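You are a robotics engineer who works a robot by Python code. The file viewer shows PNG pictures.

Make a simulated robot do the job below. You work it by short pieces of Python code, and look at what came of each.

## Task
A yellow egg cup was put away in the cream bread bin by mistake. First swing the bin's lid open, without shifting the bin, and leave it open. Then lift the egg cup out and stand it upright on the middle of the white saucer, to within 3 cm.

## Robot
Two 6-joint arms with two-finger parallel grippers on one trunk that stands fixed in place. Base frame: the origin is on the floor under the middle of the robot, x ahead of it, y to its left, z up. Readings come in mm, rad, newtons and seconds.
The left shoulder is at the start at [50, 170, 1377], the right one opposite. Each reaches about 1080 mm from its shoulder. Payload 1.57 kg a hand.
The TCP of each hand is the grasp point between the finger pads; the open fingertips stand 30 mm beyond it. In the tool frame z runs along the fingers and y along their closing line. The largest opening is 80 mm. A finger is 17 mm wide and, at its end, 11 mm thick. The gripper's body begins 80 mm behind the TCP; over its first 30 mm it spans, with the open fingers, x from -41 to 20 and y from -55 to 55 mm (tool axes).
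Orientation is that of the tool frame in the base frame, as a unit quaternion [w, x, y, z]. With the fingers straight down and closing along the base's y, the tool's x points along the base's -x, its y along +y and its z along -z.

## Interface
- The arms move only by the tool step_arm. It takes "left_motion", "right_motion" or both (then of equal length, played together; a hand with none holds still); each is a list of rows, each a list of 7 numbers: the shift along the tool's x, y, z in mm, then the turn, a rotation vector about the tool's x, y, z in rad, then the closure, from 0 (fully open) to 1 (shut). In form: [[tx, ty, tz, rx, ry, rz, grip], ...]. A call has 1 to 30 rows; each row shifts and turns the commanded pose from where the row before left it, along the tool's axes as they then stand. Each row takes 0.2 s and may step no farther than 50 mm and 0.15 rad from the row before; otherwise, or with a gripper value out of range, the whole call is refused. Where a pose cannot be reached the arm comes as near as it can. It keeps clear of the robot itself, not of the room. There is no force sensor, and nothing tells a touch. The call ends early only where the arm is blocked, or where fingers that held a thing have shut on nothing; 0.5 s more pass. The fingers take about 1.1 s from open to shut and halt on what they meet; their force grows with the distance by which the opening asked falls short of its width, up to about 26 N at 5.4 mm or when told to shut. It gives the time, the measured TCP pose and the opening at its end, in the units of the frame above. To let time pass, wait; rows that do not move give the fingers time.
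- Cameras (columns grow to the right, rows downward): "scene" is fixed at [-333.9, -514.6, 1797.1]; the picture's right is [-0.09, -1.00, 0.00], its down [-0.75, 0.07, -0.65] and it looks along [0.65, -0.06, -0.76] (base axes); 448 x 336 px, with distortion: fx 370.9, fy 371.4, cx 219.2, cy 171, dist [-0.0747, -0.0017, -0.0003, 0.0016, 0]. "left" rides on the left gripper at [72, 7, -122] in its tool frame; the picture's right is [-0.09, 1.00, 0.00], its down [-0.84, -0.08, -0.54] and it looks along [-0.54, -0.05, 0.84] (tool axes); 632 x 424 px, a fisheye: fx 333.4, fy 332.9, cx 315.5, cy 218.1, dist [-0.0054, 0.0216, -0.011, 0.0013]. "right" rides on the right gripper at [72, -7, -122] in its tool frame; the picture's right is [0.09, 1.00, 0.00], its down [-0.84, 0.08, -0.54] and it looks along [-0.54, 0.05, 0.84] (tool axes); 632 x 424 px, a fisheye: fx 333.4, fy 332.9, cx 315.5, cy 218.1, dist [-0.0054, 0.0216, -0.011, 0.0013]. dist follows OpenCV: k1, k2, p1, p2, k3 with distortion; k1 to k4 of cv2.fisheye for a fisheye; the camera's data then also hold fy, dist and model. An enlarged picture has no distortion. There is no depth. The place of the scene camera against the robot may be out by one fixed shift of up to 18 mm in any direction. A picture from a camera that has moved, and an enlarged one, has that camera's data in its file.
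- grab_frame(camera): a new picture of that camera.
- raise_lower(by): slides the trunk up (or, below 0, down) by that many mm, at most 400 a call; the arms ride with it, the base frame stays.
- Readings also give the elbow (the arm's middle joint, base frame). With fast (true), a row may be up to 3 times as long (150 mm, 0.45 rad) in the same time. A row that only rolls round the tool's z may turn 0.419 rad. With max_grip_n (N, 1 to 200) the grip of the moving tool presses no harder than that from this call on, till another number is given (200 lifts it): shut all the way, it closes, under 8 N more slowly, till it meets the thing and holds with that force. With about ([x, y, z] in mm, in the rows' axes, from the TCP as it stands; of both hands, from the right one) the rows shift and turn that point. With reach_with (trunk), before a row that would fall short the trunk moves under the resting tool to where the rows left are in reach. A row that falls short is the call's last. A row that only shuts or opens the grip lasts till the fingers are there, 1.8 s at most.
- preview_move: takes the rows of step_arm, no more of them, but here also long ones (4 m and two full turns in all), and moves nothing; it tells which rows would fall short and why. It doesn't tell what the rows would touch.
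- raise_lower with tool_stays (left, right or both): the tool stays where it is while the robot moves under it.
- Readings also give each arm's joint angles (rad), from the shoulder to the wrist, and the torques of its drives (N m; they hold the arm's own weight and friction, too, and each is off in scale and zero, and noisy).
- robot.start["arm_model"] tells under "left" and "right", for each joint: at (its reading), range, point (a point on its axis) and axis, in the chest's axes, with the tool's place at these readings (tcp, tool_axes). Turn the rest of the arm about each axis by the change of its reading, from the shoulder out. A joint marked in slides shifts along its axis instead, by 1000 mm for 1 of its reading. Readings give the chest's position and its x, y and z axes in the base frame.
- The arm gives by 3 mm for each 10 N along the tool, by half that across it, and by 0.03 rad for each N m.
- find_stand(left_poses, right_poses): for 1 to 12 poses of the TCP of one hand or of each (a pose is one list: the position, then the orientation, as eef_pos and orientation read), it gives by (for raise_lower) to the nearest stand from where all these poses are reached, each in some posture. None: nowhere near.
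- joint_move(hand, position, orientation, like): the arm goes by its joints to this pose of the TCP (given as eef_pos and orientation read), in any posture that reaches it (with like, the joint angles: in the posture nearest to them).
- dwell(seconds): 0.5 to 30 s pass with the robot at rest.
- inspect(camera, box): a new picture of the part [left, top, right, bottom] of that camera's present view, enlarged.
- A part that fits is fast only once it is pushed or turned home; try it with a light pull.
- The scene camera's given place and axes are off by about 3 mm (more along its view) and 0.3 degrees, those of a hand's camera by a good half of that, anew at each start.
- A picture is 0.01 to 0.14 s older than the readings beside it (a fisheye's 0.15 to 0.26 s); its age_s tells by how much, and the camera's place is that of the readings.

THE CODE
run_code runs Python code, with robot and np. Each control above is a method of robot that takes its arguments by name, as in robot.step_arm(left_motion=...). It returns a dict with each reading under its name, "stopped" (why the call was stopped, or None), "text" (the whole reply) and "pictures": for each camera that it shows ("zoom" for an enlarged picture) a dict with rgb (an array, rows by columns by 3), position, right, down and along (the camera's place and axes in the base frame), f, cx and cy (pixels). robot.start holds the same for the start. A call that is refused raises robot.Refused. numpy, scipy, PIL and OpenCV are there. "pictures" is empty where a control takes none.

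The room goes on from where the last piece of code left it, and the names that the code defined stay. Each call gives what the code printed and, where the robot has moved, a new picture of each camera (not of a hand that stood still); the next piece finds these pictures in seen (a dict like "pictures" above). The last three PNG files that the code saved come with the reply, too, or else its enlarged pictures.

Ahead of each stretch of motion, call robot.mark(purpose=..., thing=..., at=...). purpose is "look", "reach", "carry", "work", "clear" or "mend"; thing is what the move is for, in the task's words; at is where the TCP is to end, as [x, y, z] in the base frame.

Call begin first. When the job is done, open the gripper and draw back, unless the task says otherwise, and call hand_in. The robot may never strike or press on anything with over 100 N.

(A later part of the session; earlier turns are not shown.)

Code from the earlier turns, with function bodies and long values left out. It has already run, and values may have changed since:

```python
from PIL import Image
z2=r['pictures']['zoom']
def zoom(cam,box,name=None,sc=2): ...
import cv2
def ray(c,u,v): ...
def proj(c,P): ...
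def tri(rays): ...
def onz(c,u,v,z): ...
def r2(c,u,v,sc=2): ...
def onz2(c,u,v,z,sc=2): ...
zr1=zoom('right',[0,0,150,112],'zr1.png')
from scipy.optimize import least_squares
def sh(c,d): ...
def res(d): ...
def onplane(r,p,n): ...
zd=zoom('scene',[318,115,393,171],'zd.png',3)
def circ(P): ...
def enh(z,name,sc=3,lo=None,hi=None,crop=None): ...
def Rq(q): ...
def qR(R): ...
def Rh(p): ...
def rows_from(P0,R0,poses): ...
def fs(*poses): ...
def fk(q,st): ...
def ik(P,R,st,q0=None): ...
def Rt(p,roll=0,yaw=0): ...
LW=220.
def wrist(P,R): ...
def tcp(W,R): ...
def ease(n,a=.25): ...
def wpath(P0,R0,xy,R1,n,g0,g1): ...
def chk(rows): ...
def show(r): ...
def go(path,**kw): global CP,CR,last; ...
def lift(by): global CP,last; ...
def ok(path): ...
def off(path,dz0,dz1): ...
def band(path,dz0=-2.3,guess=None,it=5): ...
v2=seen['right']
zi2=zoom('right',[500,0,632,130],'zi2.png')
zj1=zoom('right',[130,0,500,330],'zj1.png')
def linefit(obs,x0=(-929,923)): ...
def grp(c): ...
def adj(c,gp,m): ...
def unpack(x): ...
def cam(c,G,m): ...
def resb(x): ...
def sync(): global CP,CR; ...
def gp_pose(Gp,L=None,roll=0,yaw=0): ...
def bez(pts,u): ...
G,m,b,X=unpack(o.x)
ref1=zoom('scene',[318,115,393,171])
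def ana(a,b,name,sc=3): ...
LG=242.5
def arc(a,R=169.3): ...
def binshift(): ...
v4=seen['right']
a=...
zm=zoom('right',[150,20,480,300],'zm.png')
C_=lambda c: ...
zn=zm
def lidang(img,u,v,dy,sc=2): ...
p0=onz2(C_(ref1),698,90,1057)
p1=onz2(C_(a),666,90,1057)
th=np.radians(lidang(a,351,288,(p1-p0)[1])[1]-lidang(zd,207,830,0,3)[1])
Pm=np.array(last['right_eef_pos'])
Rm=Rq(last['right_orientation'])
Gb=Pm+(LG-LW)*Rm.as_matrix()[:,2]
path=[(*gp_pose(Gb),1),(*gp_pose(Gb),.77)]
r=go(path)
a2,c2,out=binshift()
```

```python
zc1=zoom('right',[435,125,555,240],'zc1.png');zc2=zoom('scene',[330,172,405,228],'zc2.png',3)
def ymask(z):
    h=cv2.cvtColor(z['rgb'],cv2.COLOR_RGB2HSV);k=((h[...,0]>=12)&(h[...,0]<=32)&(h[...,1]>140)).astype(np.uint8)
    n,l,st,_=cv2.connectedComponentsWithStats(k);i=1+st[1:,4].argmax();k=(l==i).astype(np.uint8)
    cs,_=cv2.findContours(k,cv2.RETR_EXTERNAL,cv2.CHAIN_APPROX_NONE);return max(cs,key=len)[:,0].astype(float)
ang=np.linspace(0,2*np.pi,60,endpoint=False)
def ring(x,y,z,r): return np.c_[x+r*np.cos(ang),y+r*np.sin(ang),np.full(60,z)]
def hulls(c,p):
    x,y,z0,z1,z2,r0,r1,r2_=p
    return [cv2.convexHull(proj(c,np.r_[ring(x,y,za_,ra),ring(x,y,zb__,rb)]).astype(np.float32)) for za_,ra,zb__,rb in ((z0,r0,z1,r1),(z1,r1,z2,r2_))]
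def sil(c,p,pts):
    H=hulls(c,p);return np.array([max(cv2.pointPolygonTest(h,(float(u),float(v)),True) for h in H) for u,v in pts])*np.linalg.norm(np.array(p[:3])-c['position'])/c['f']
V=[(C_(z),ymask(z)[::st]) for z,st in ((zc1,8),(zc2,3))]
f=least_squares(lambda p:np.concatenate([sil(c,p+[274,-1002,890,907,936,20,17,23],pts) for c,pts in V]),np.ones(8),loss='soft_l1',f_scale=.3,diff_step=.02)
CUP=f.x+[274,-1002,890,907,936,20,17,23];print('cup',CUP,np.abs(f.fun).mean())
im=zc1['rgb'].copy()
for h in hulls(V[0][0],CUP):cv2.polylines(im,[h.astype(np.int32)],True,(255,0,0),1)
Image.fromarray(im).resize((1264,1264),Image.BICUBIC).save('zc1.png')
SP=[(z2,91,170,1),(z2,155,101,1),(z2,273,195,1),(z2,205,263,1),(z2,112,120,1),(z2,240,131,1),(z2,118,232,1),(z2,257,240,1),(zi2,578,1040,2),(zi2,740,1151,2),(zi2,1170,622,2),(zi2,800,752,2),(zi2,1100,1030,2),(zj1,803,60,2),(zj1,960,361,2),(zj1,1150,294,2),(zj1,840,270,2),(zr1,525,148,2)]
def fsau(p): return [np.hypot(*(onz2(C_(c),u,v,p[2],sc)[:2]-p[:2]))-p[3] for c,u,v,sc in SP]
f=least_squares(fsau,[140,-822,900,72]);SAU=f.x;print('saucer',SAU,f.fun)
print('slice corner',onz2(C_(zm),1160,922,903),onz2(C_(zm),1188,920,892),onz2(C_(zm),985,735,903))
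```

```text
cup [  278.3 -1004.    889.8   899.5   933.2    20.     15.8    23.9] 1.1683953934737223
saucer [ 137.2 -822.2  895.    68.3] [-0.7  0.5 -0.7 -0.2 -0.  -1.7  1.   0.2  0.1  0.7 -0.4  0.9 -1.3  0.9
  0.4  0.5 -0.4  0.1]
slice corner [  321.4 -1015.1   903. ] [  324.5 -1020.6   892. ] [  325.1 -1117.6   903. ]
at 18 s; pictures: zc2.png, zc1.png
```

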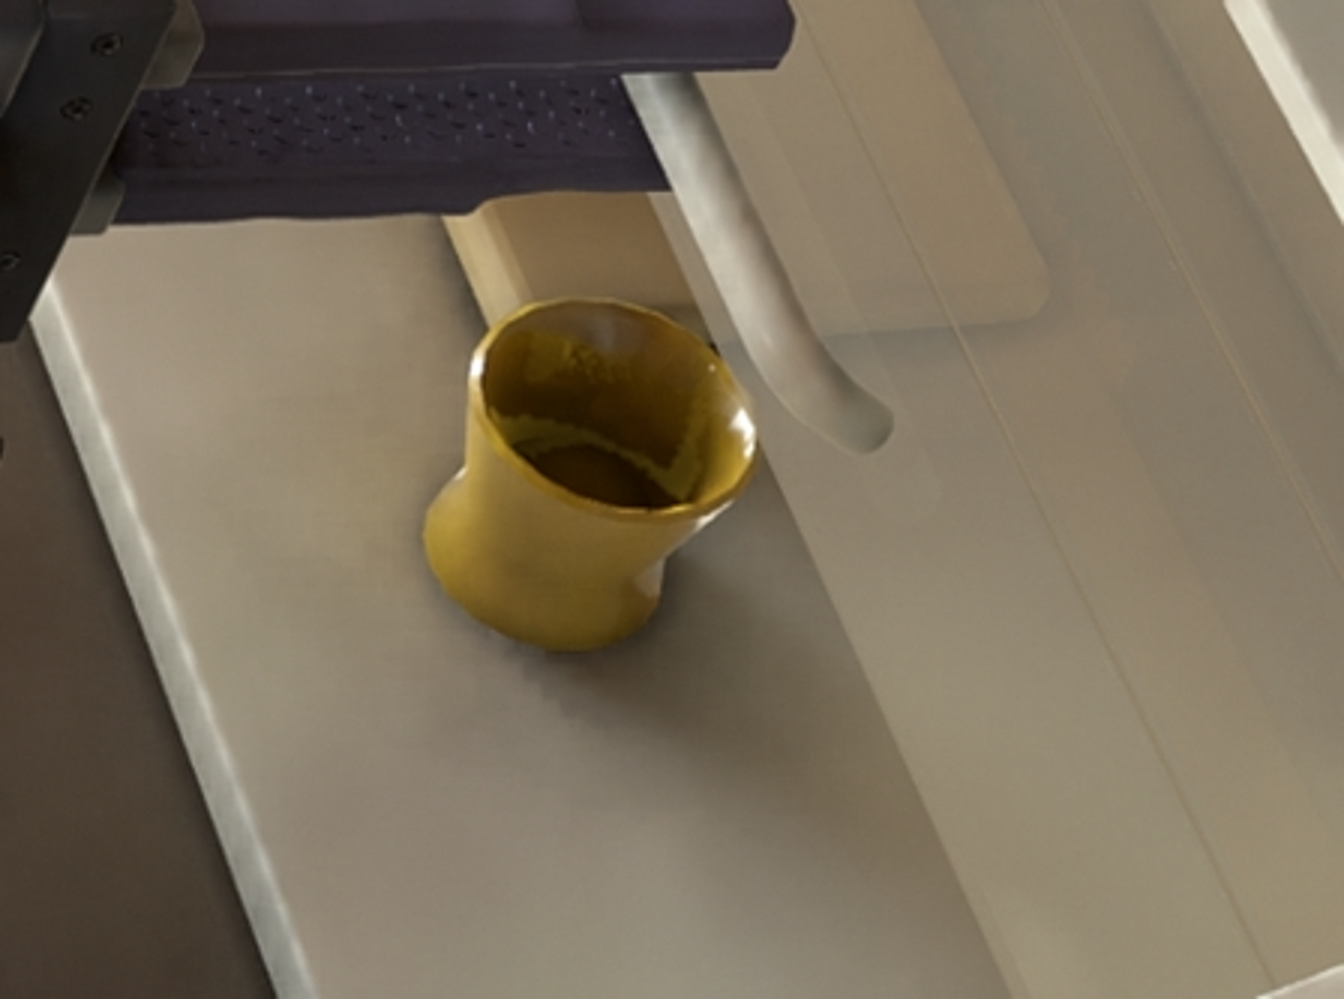

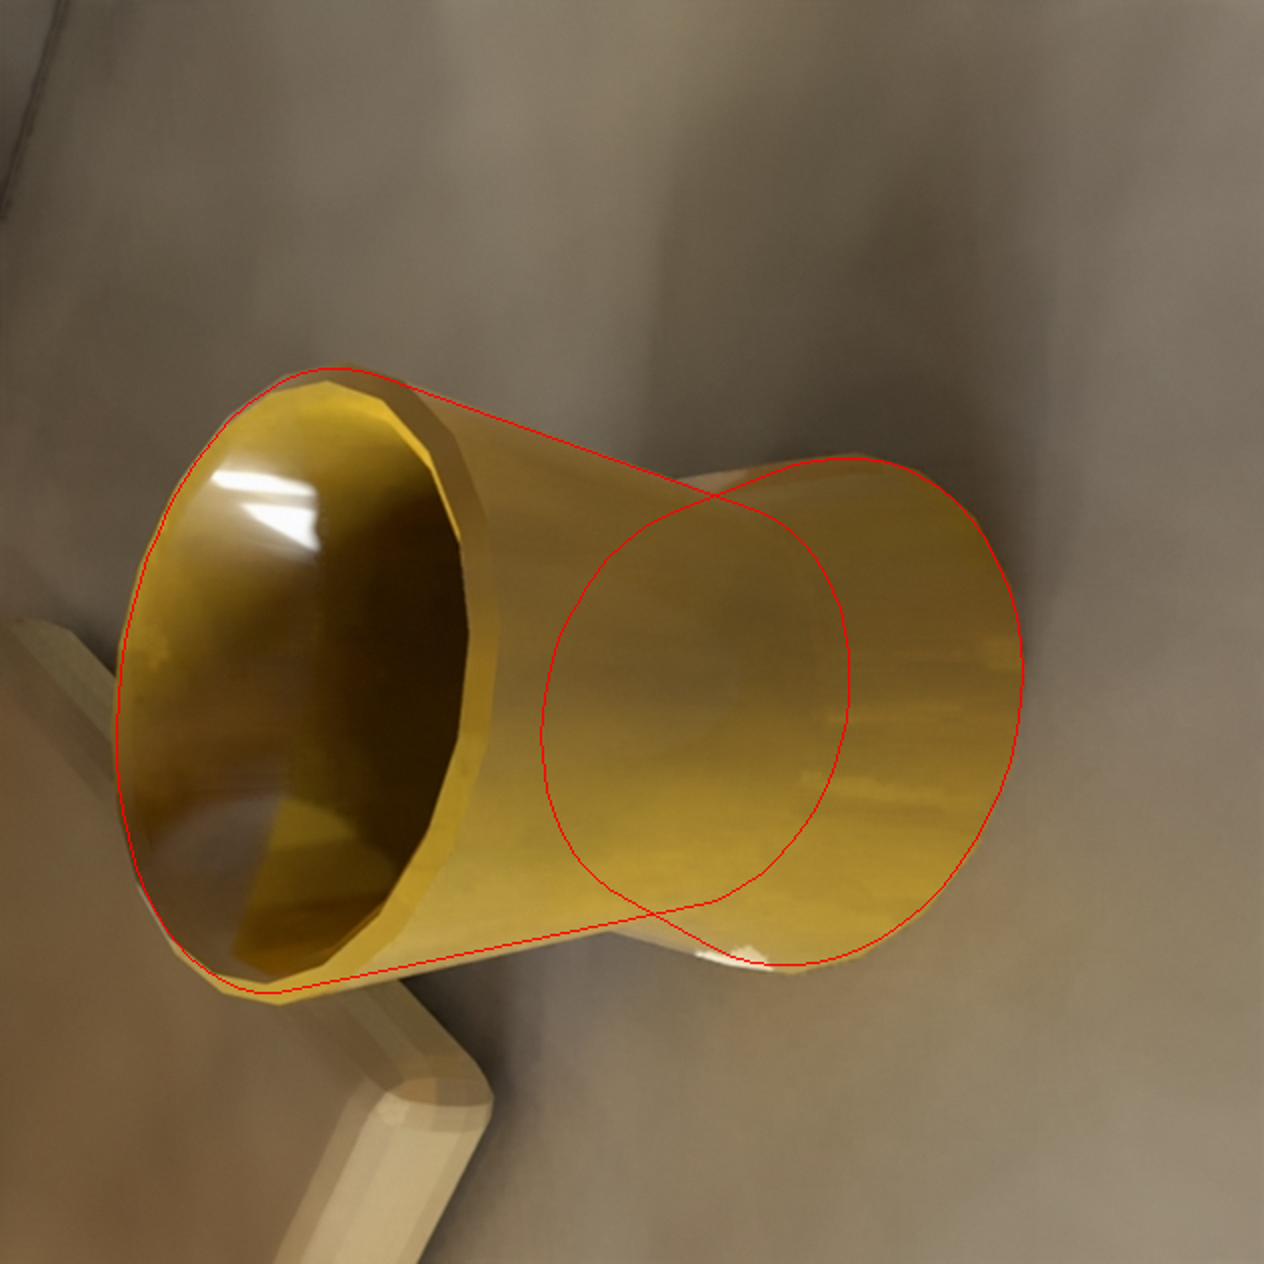

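```python
CP=np.array(last['right_eef_pos'],float)+[0,-.5,-.5];CR=Rt(3.9);WZ=wrist(CP,CR)[2];LG=232.
G0=CP+(LG-LW)*CR.as_matrix()[:,2]
def lidmove(A,B):
    l,t,rr,bb=238,257,285,300
    g0=A['rgb'].mean(2).astype(np.float32);g1=B['rgb'].mean(2).astype(np.float32)
    mt=cv2.matchTemplate(g1[t-20:bb+20,l-20:rr+20],g0[t:bb,l:rr],cv2.TM_CCOEFF_NORMED);j,i=np.unravel_index(mt.argmax(),mt.shape);return int(i-20),int(j-20),round(float(mt.max()),2)
p1=[(*gp_pose(G0+[0,d,0]),.77) for d in (2,5)]
G1=G0+[0,5,0];PRE=np.array([276.5,-945,957])
n=20;us=ease(n,.2);ro=np.r_[np.zeros(4),ease(16,.2)]
p2=[(*gp_pose(bez([G1,G1+[0,62,0],[276,-900,985],PRE],u),roll=-90*k),.77+(.12-.77)*k) for u,k in zip(us,ro)]
print(np.array([p[0] for p in p2]));chk(rows_from(CP,CR,p1+p2))
bc=band(p1+p2,dz0=0,it=4);print(bc)
if bc and abs(bc[0])<1.6:
    r=go(p1);a3,c3,out=binshift();lm=lidmove(a2,a3);print('lid moved px',lm)
    if abs(lm[0])<=2 and abs(lm[1])<=2:
        robot.mark(purpose='reach',thing='yellow egg cup',at=[276.5,-993,931])
        r=go(p2);a4,c4,out=binshift();print('lid moved px',lidmove(a2,a4))
        zc3=zoom('right',[215,60,415,230],'zc3.png');zo=zoom('scene',[300,110,448,275],'zo.png',3)
```

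```text
[[ 275.1 -956.6 1028.7]
 [ 275.1 -952.3 1028.6]
 [ 275.1 -945.7 1028.1]
 [ 275.1 -937.3 1026.9]
 [ 275.2 -928.8 1024.8]
 [ 275.2 -921.6 1021.9]
 [ 275.3 -915.7 1018.5]
 [ 275.4 -911.1 1014.4]
 [ 275.5 -907.7 1009.9]
 [ 275.6 -905.5 1005. ]
 [ 275.7 -904.7  999.8]
 [ 275.8 -905.1  994.4]
 [ 276.  -906.7  988.8]
 [ 276.1 -909.7  983.2]
 [ 276.2 -913.8  977.5]
 [ 276.3 -919.3  972. ]
 [ 276.4 -925.   967.3]
 [ 276.5 -929.8  964. ]
 [ 276.5 -932.8  962.1]
 [ 276.5 -933.9  961.5]]
rows 22 max step 8.7 0.126
(-2.62, 7.44)
at 18 s; pictures: scene
```

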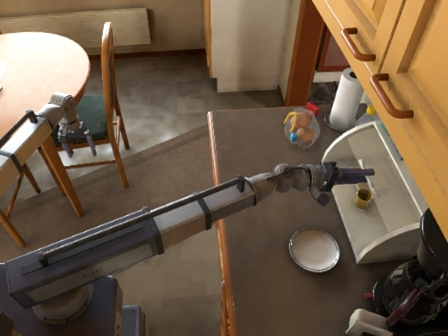

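```python
p2o=off(p2,0,-2.)
if ok(p1+p2o):
    r=go(p1);a3,c3,out=binshift();lm=lidmove(a2,a3);print('lid moved px',lm)
    if abs(lm[0])<=2 and abs(lm[1])<=2:
        robot.mark(purpose='reach',thing='yellow egg cup',at=[276.5,-993,931])
        r=go(p2o);print([l for l in r['text'].split('\n') if 'reach' in l]);a4,c4,out=binshift();print('lid moved px',lidmove(a2,a4))
        zc3=zoom('right',[215,60,415,230],'zc3.png');zo=zoom('scene',[300,110,448,275],'zo.png',3)
```

```text
rows 2 max step 3.0 0.0
stopped None t 19.3 P [ 274.  -957.4 1028.2] cmd [ 275.1 -958.  1028.7] wrist [ 273.7 -737.9 1042.8] pitch 3.8 roterr [ 0.1 -0.1  0.1] w 18.7 chest [-0.5, -1.2, 1044.7]
[1.196, 0.0, 0.105, 0.105, -1.398, -0.38, -0.157] [0.43, -0.17, 0.31, 0.24, -0.27, 0.11, -0.06]
bin shift px (0.6mm each) [(-10, -12, 0.73), (-17, 0, 0.98), (-18, 0, 0.98)]
lid moved px (-2, 1, 0.99)
rows 20 max step 8.7 0.126
stopped None t 23.6 P [ 275.7 -933.   960.3] cmd [ 276.5 -933.9  959.5] wrist [ 276.9 -728.9 1042.4] pitch 21.9 roterr [-0.3  0.   0.2] w 70.6 chest [-0.5, -1.1, 1044.7]
[1.185, 0.0, 0.101, 0.101, -0.754, -0.538, -2.309] [-0.44, -0.18, -0.04, 0.11, -0.28, 0.37, 0.04]
[]
bin shift px (0.6mm each) [(-5, -20, 0.61), (-17, 0, 0.98), (-18, 0, 0.99)]
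lid moved px (-2, 1, 0.99)
at 24 s; pictures: scene, right, zc3.png, zo.png
```

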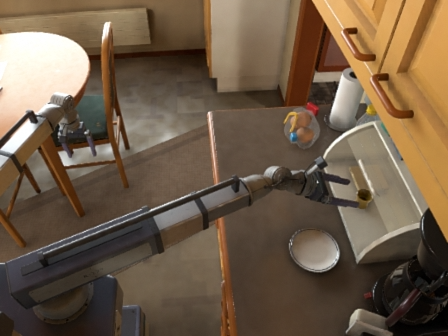

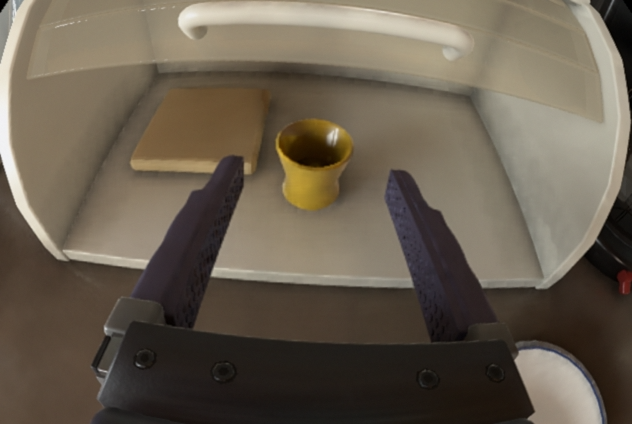

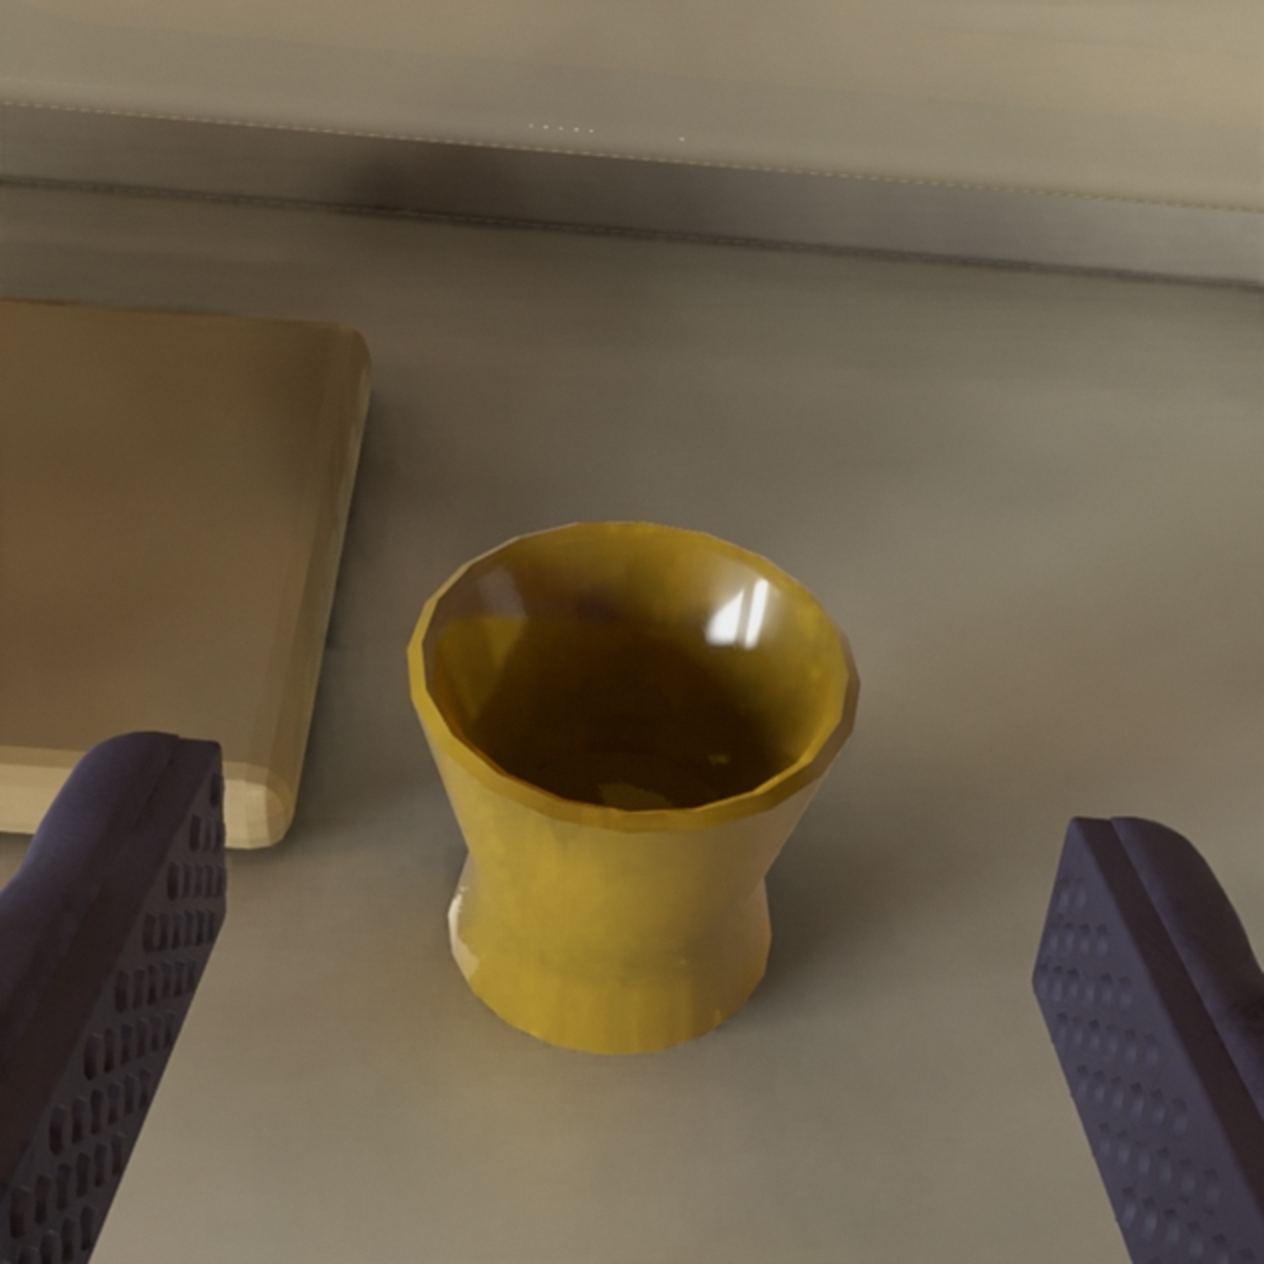

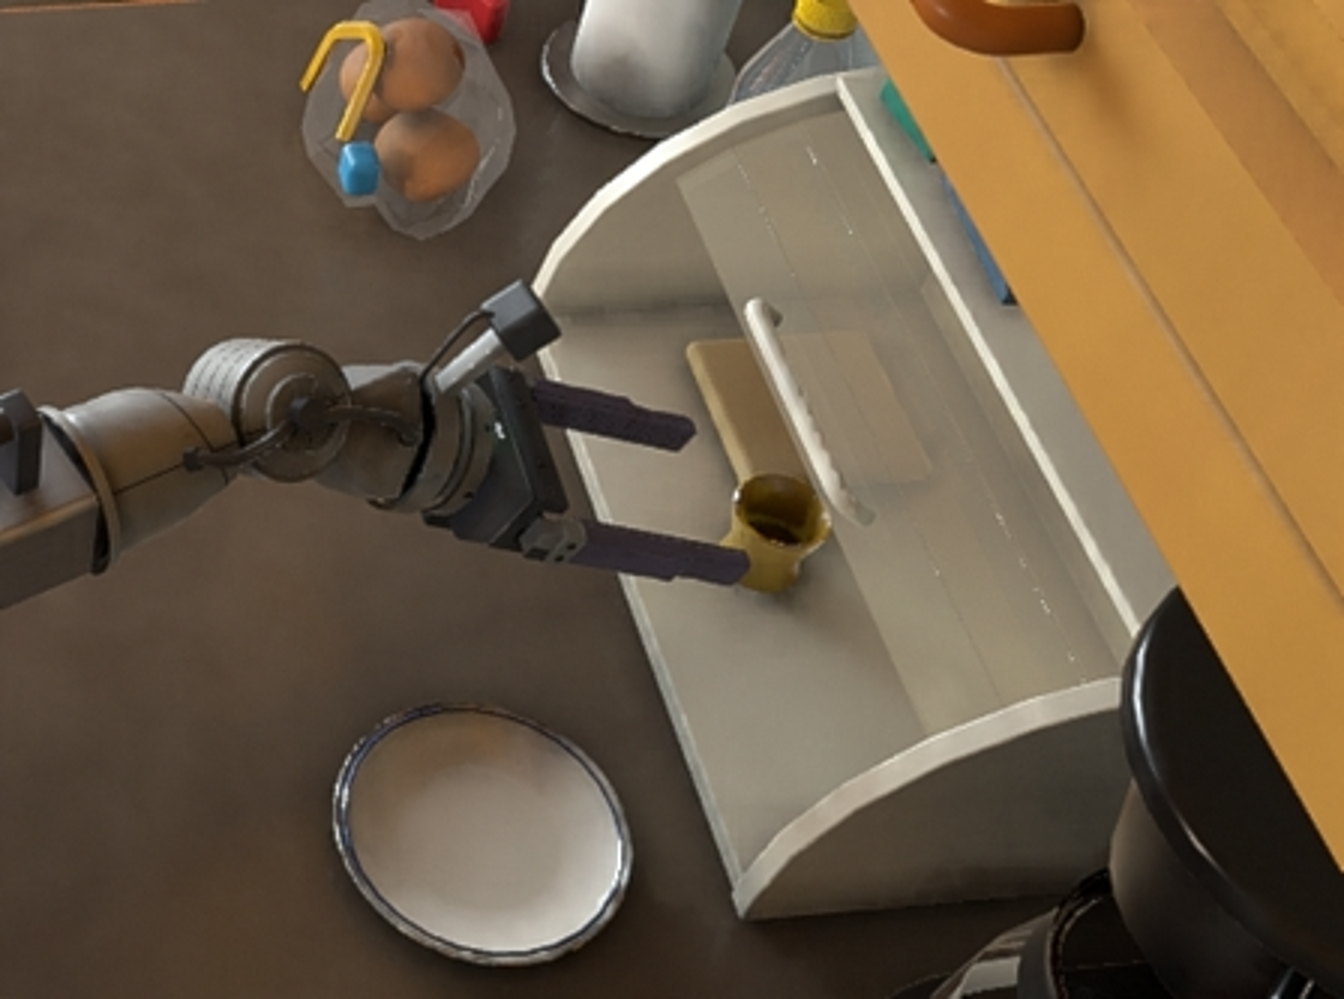

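```python
RIM=[(zc3,408,655,2),(zc3,620,521,2),(zc3,860,685,2),(zc3,650,831,2),(zc3,468,561,2),(zc3,808,593,2),(zc1,115,730,2),(zc1,340,364,2),(zc1,498,640,2),(zc1,270,1004,2),(zc2,470,375,3),(zc2,580,298,3),(zc2,758,445,3),(zc2,650,523,3)]
FOOT=[(zc3,448,915,2),(zc3,610,1054,2),(zc3,772,935,2),(zc3,490,1008,2),(zc3,735,1014,2),(zc1,850,453,2),(zc1,1024,670,2),(zc1,790,973,2),(zc1,930,905,2),(zc1,975,520,2),(zc2,423,535,3),(zc2,570,652,3),(zc2,470,615,3),(zc2,650,620,3)]
def fitring(pts,p0):
    f=least_squares(lambda p:[np.hypot(*(onz2(C_(c),u,v,p[2],sc)[:2]-p[:2]))-p[3] for c,u,v,sc in pts],p0);print(f.x,np.abs(f.fun).max());return f.x
rim=fitring(RIM,[276,-1003,935,24]);foot=fitring(FOOT,[276,-1003,890,20])
CP=np.array(last['right_eef_pos'],float)+[.3,-.3,.2];CR=Rt(21.9,-90);WZ=wrist(CP,CR)[2]
G0=CP+(LG-LW)*CR.as_matrix()[:,2];GC=np.array([rim[0],rim[1],rim[2]-9.5])
path=[(*gp_pose(G0+(GC-G0)*u,roll=-90),.12) for u in ease(7)]
bc=band(path,dz0=0,it=4);print(GC,bc)
if bc and abs(bc[0])<1.8 and np.linalg.norm(GC-[276.5,-1003,925.5])<6:
    r=go(path+[(path[-1][0],path[-1][1],1)],max_grip_n=14)
    zc4=zoom('right',[215,100,415,290],'zc4.png');zc5=zoom('scene',[315,160,400,225],'zc5.png',3)
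```

```text
[  275.7 -1000.9   935.3    23.7] 1.5539007682458035
[  275.5 -1001.1   893.8    20.3] 1.6874546319010086
[  275.7 -1000.9   925.8] (0.44, 7.44)
rows 8 max step 12.2 0.028
stopped None t 26.9 P [ 273.3 -991.3  931.9] cmd [ 275.7 -990.6  931.8] wrist [ 273.  -801.4 1043. ] pitch 30.3 roterr [ 0.1 -0.1  0. ] w 46.7 chest [-0.6, -1.2, 1044.7]
[1.229, 0.0, 0.134, 0.134, -0.517, -0.62, -2.531] [-0.43, -0.17, -0.26, -0.09, -0.18, 0.43, 0.0]
at 27 s; pictures: scene, right, zc4.png, zc5.png
```

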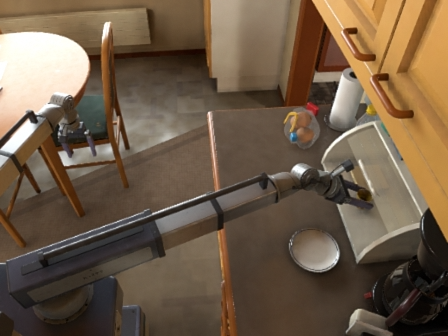

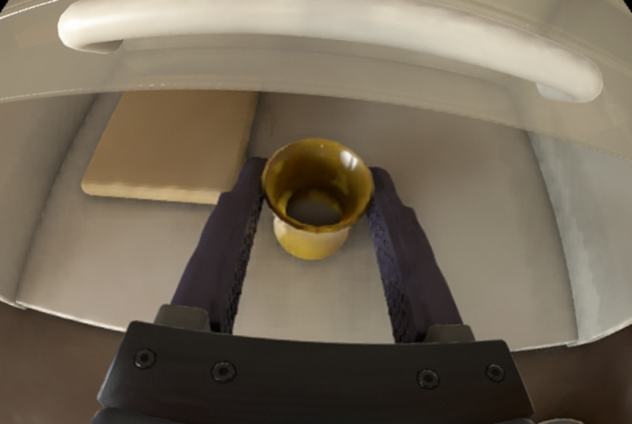

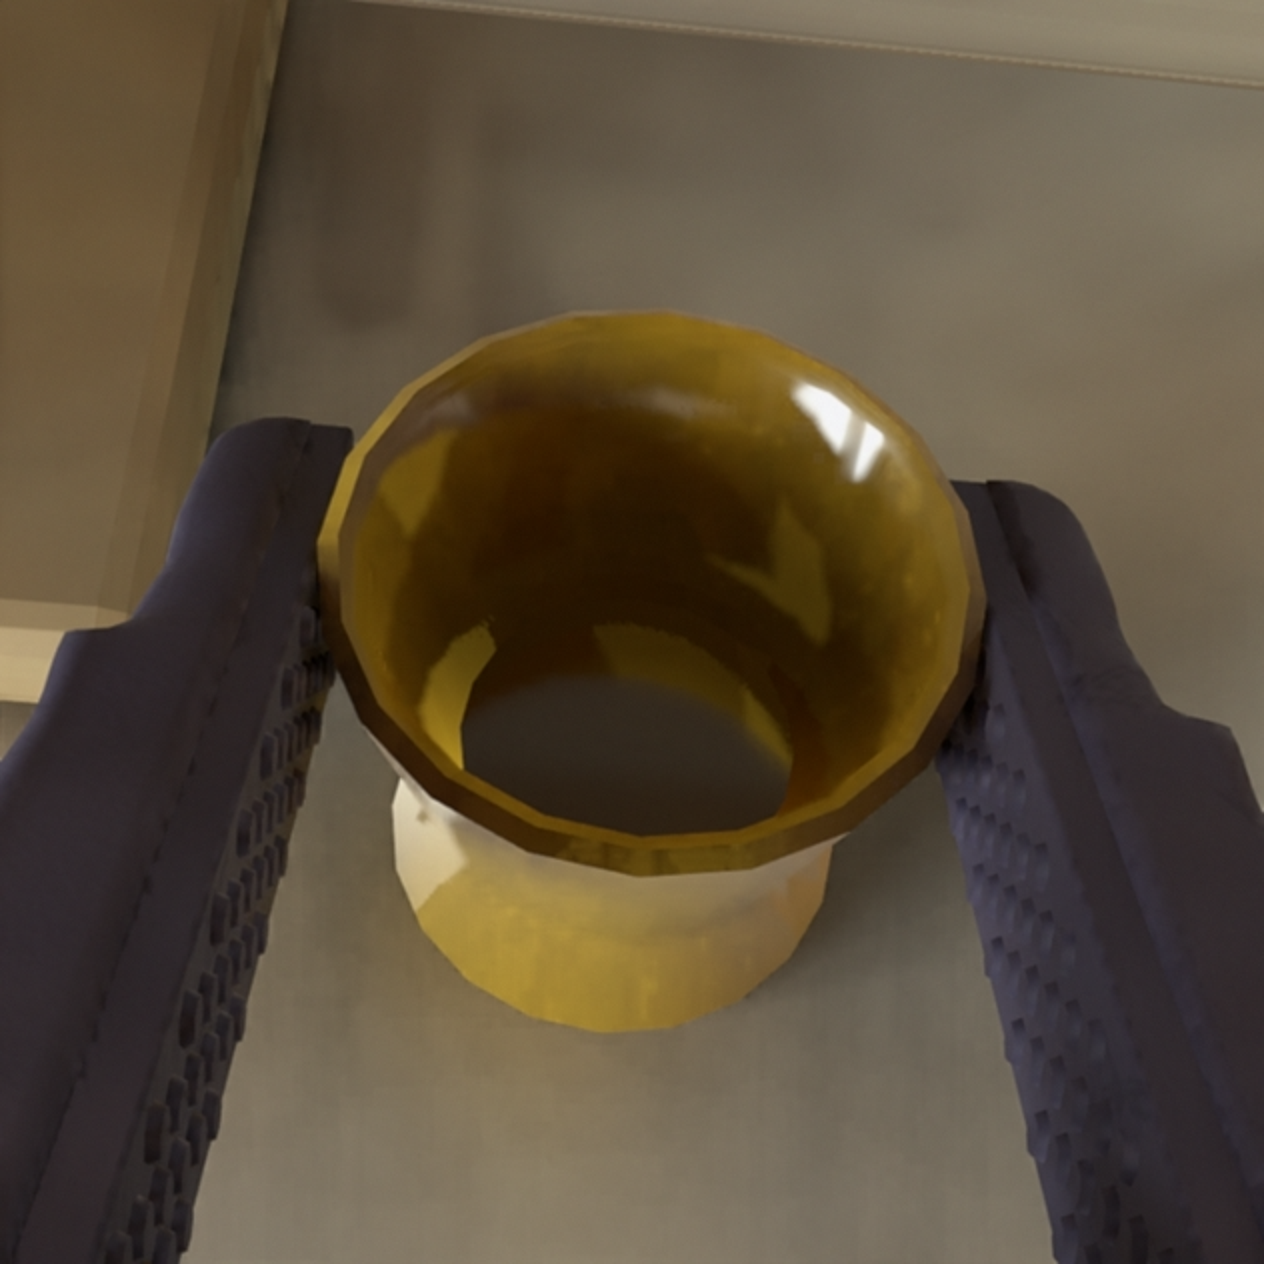

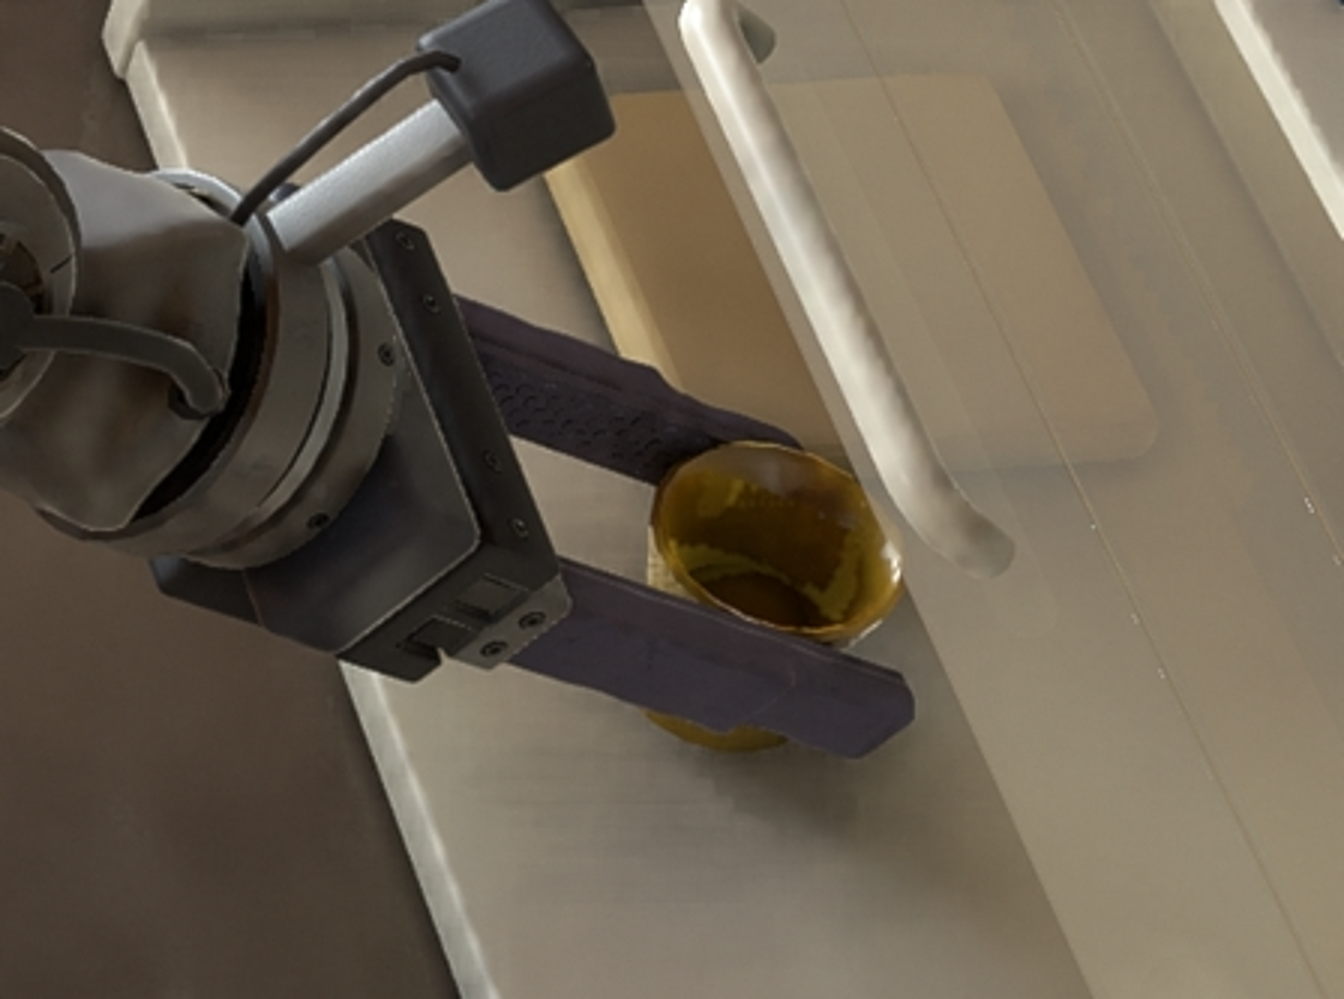

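```python
CP=CP+[-1.5,-.4,0];G0=CP+(LG-LW)*CR.as_matrix()[:,2]
HOV=np.array([SAU[0],SAU[1],933.])
pts=[G0,G0+[0,4,45],[272,-900,958],[SAU[0]+15,SAU[1]-6,962],HOV+[0,0,30],HOV]
uu=np.linspace(0,1,400);B_=np.array([bez(pts,u) for u in uu]);sl=np.r_[0,np.cumsum(np.linalg.norm(np.diff(B_,axis=0),axis=1))]
path=[(*gp_pose(bez(pts,np.interp(e*sl[-1],sl,uu)),roll=-90),1) for e in ease(18,.3)]
print(np.array([p[0]+12*p[1].as_matrix()[:,2] for p in path]))
bc=band(path,dz0=0,it=4);print(bc)
if bc and abs(bc[0])<1.8:
    robot.mark(purpose='carry',thing='yellow egg cup',at=[137,-812,927])
    r=go(path);print([l for l in r['text'].split('\n') if 'reach' in l])
    zp1=zoom('right',[165,80,465,350],'zp1.png');zp2=zoom('scene',[275,215,355,277],'zp2.png',3)
```

```text
[[  274.2 -1001.1   927.7]
 [  274.1  -999.5   933.1]
 [  273.5  -994.    940.8]
 [  271.1  -983.1   948. ]
 [  266.1  -967.6   953.2]
 [  258.   -949.3   956.7]
 [  248.1  -931.5   958.6]
 [  236.7  -914.3   959.7]
 [  224.2  -898.    960.2]
 [  210.7  -882.5   960.2]
 [  196.4  -867.8   959.9]
 [  181.3  -853.9   959.1]
 [  165.6  -841.1   957.4]
 [  152.   -831.2   954.3]
 [  142.   -824.8   948.6]
 [  137.8  -822.5   940.6]
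 [  137.2  -822.2   934.9]
 [  137.2  -822.2   933. ]]
(-0.66, 7.0)
rows 18 max step 20.6 0.038
stopped None t 31.0 P [ 138.3 -812.5  939.4] cmd [ 137.2 -811.6  938.7] wrist [ 138.5 -619.  1044.1] pitch 28.4 roterr [-0.  -0.2  0.1] w 46.7 chest [-0.7, -1.0, 1044.7]
[1.379, 0.0, 0.028, 0.028, -0.339, -0.527, -2.752] [-0.35, -0.21, 0.18, -0.15, -0.17, 0.59, 0.0]
[]
at 31 s; pictures: scene, right, zp1.png, zp2.png
```

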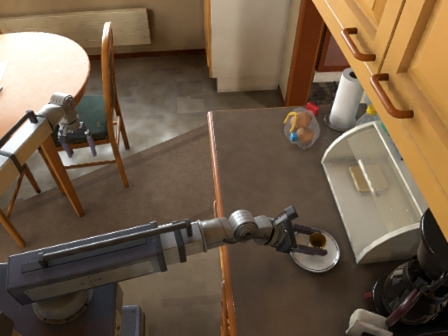

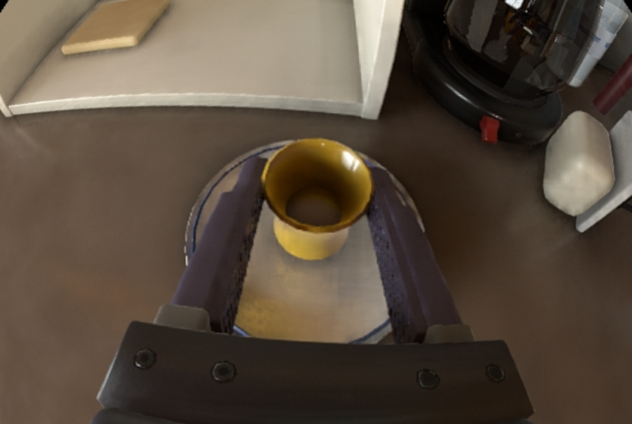

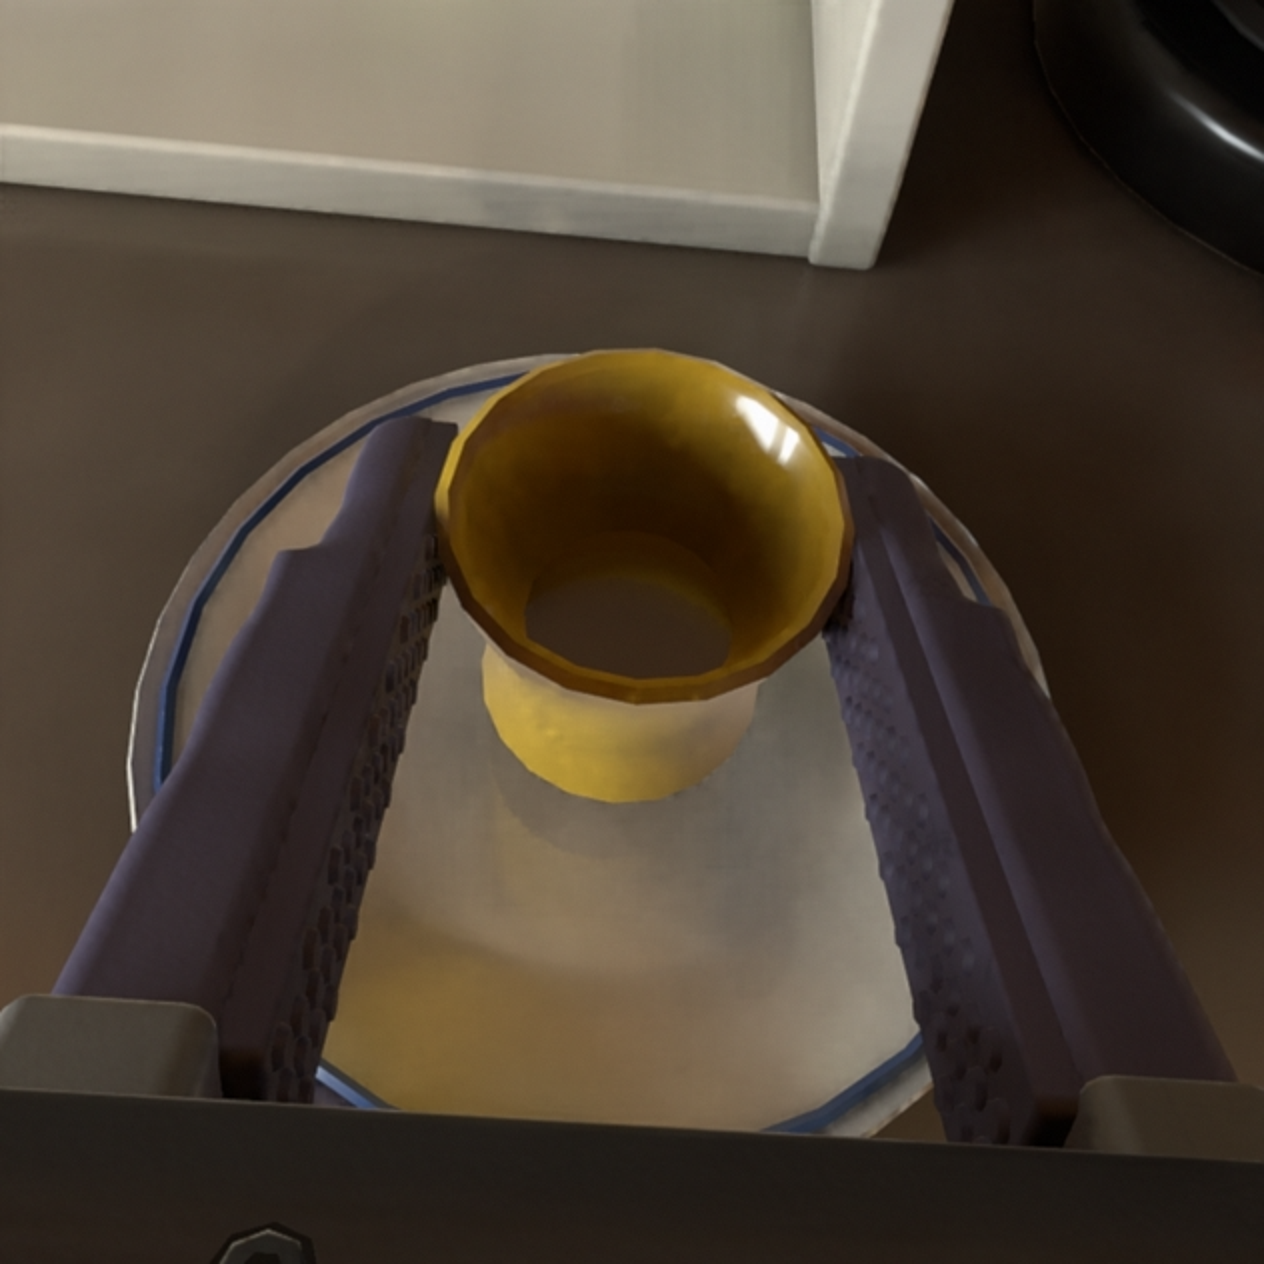

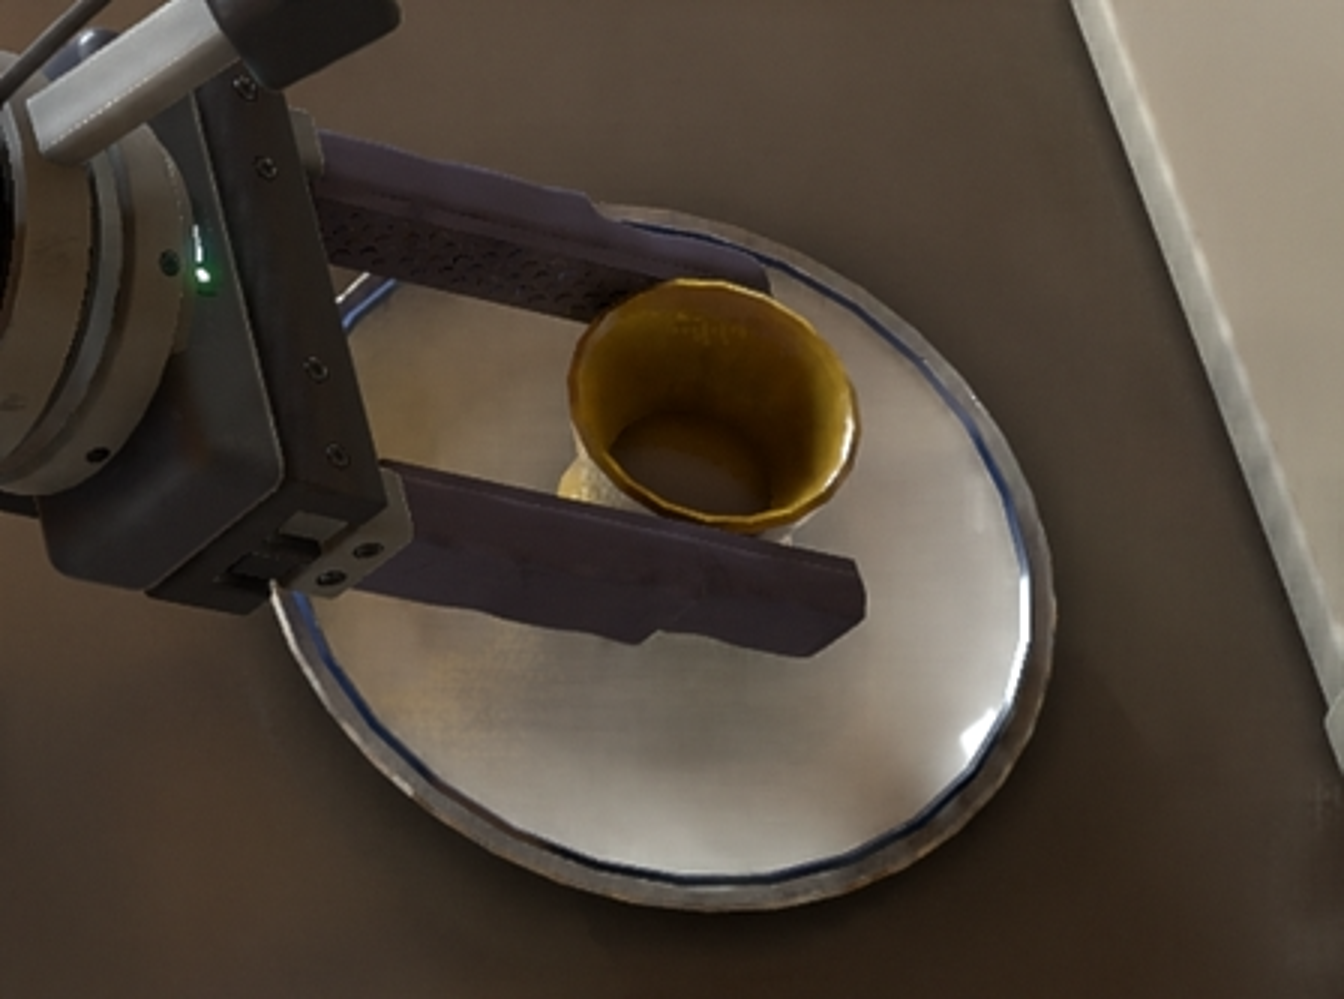

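```python
SP2=[(zp1,126,770,2),(zp1,245,492,2),(zp1,545,353,2),(zp1,960,522,2),(zp1,1048,695,2),(zp1,900,1118,2),(zp2,272,590,3),(zp2,700,912,3),(zp2,1056,610,3),(zp2,640,205,3),(zp2,900,322,3),(zp2,430,815,3),(zp2,980,812,3)]
SAU=fitring(SP+SP2,SAU)
G0=CP+(LG-LW)*CR.as_matrix()[:,2];GE=np.array([SAU[0]-.5,SAU[1]+.5,919.])
path=[(*gp_pose(G0+(GE-G0)*u,roll=-90),1) for u in (.25,.55,.8,.94,1)]
r=go(path);zp3=zoom('right',[165,80,465,350],'zp3.png');ana(zp1,zp3,'ana.png',2)
```

```text
[ 137.5 -821.9  894.5   68.2] 2.1644012897612583
rows 5 max step 4.0 0.021
stopped None t 32.5 P [ 139.2 -811.   926.9] cmd [ 137.  -811.3  925.4] wrist [ 139.2 -624.9 1044.2] pitch 32.2 roterr [ 0.  -0.  -0.2] w 46.8 chest [-0.7, -0.8, 1044.8]
[1.377, 0.0, 0.031, 0.031, -0.297, -0.59, -2.791] [0.22, -0.13, -0.07, 0.07, -0.11, 0.5, 0.05]
at 33 s; pictures: scene, right, zp3.png, ana.png
```

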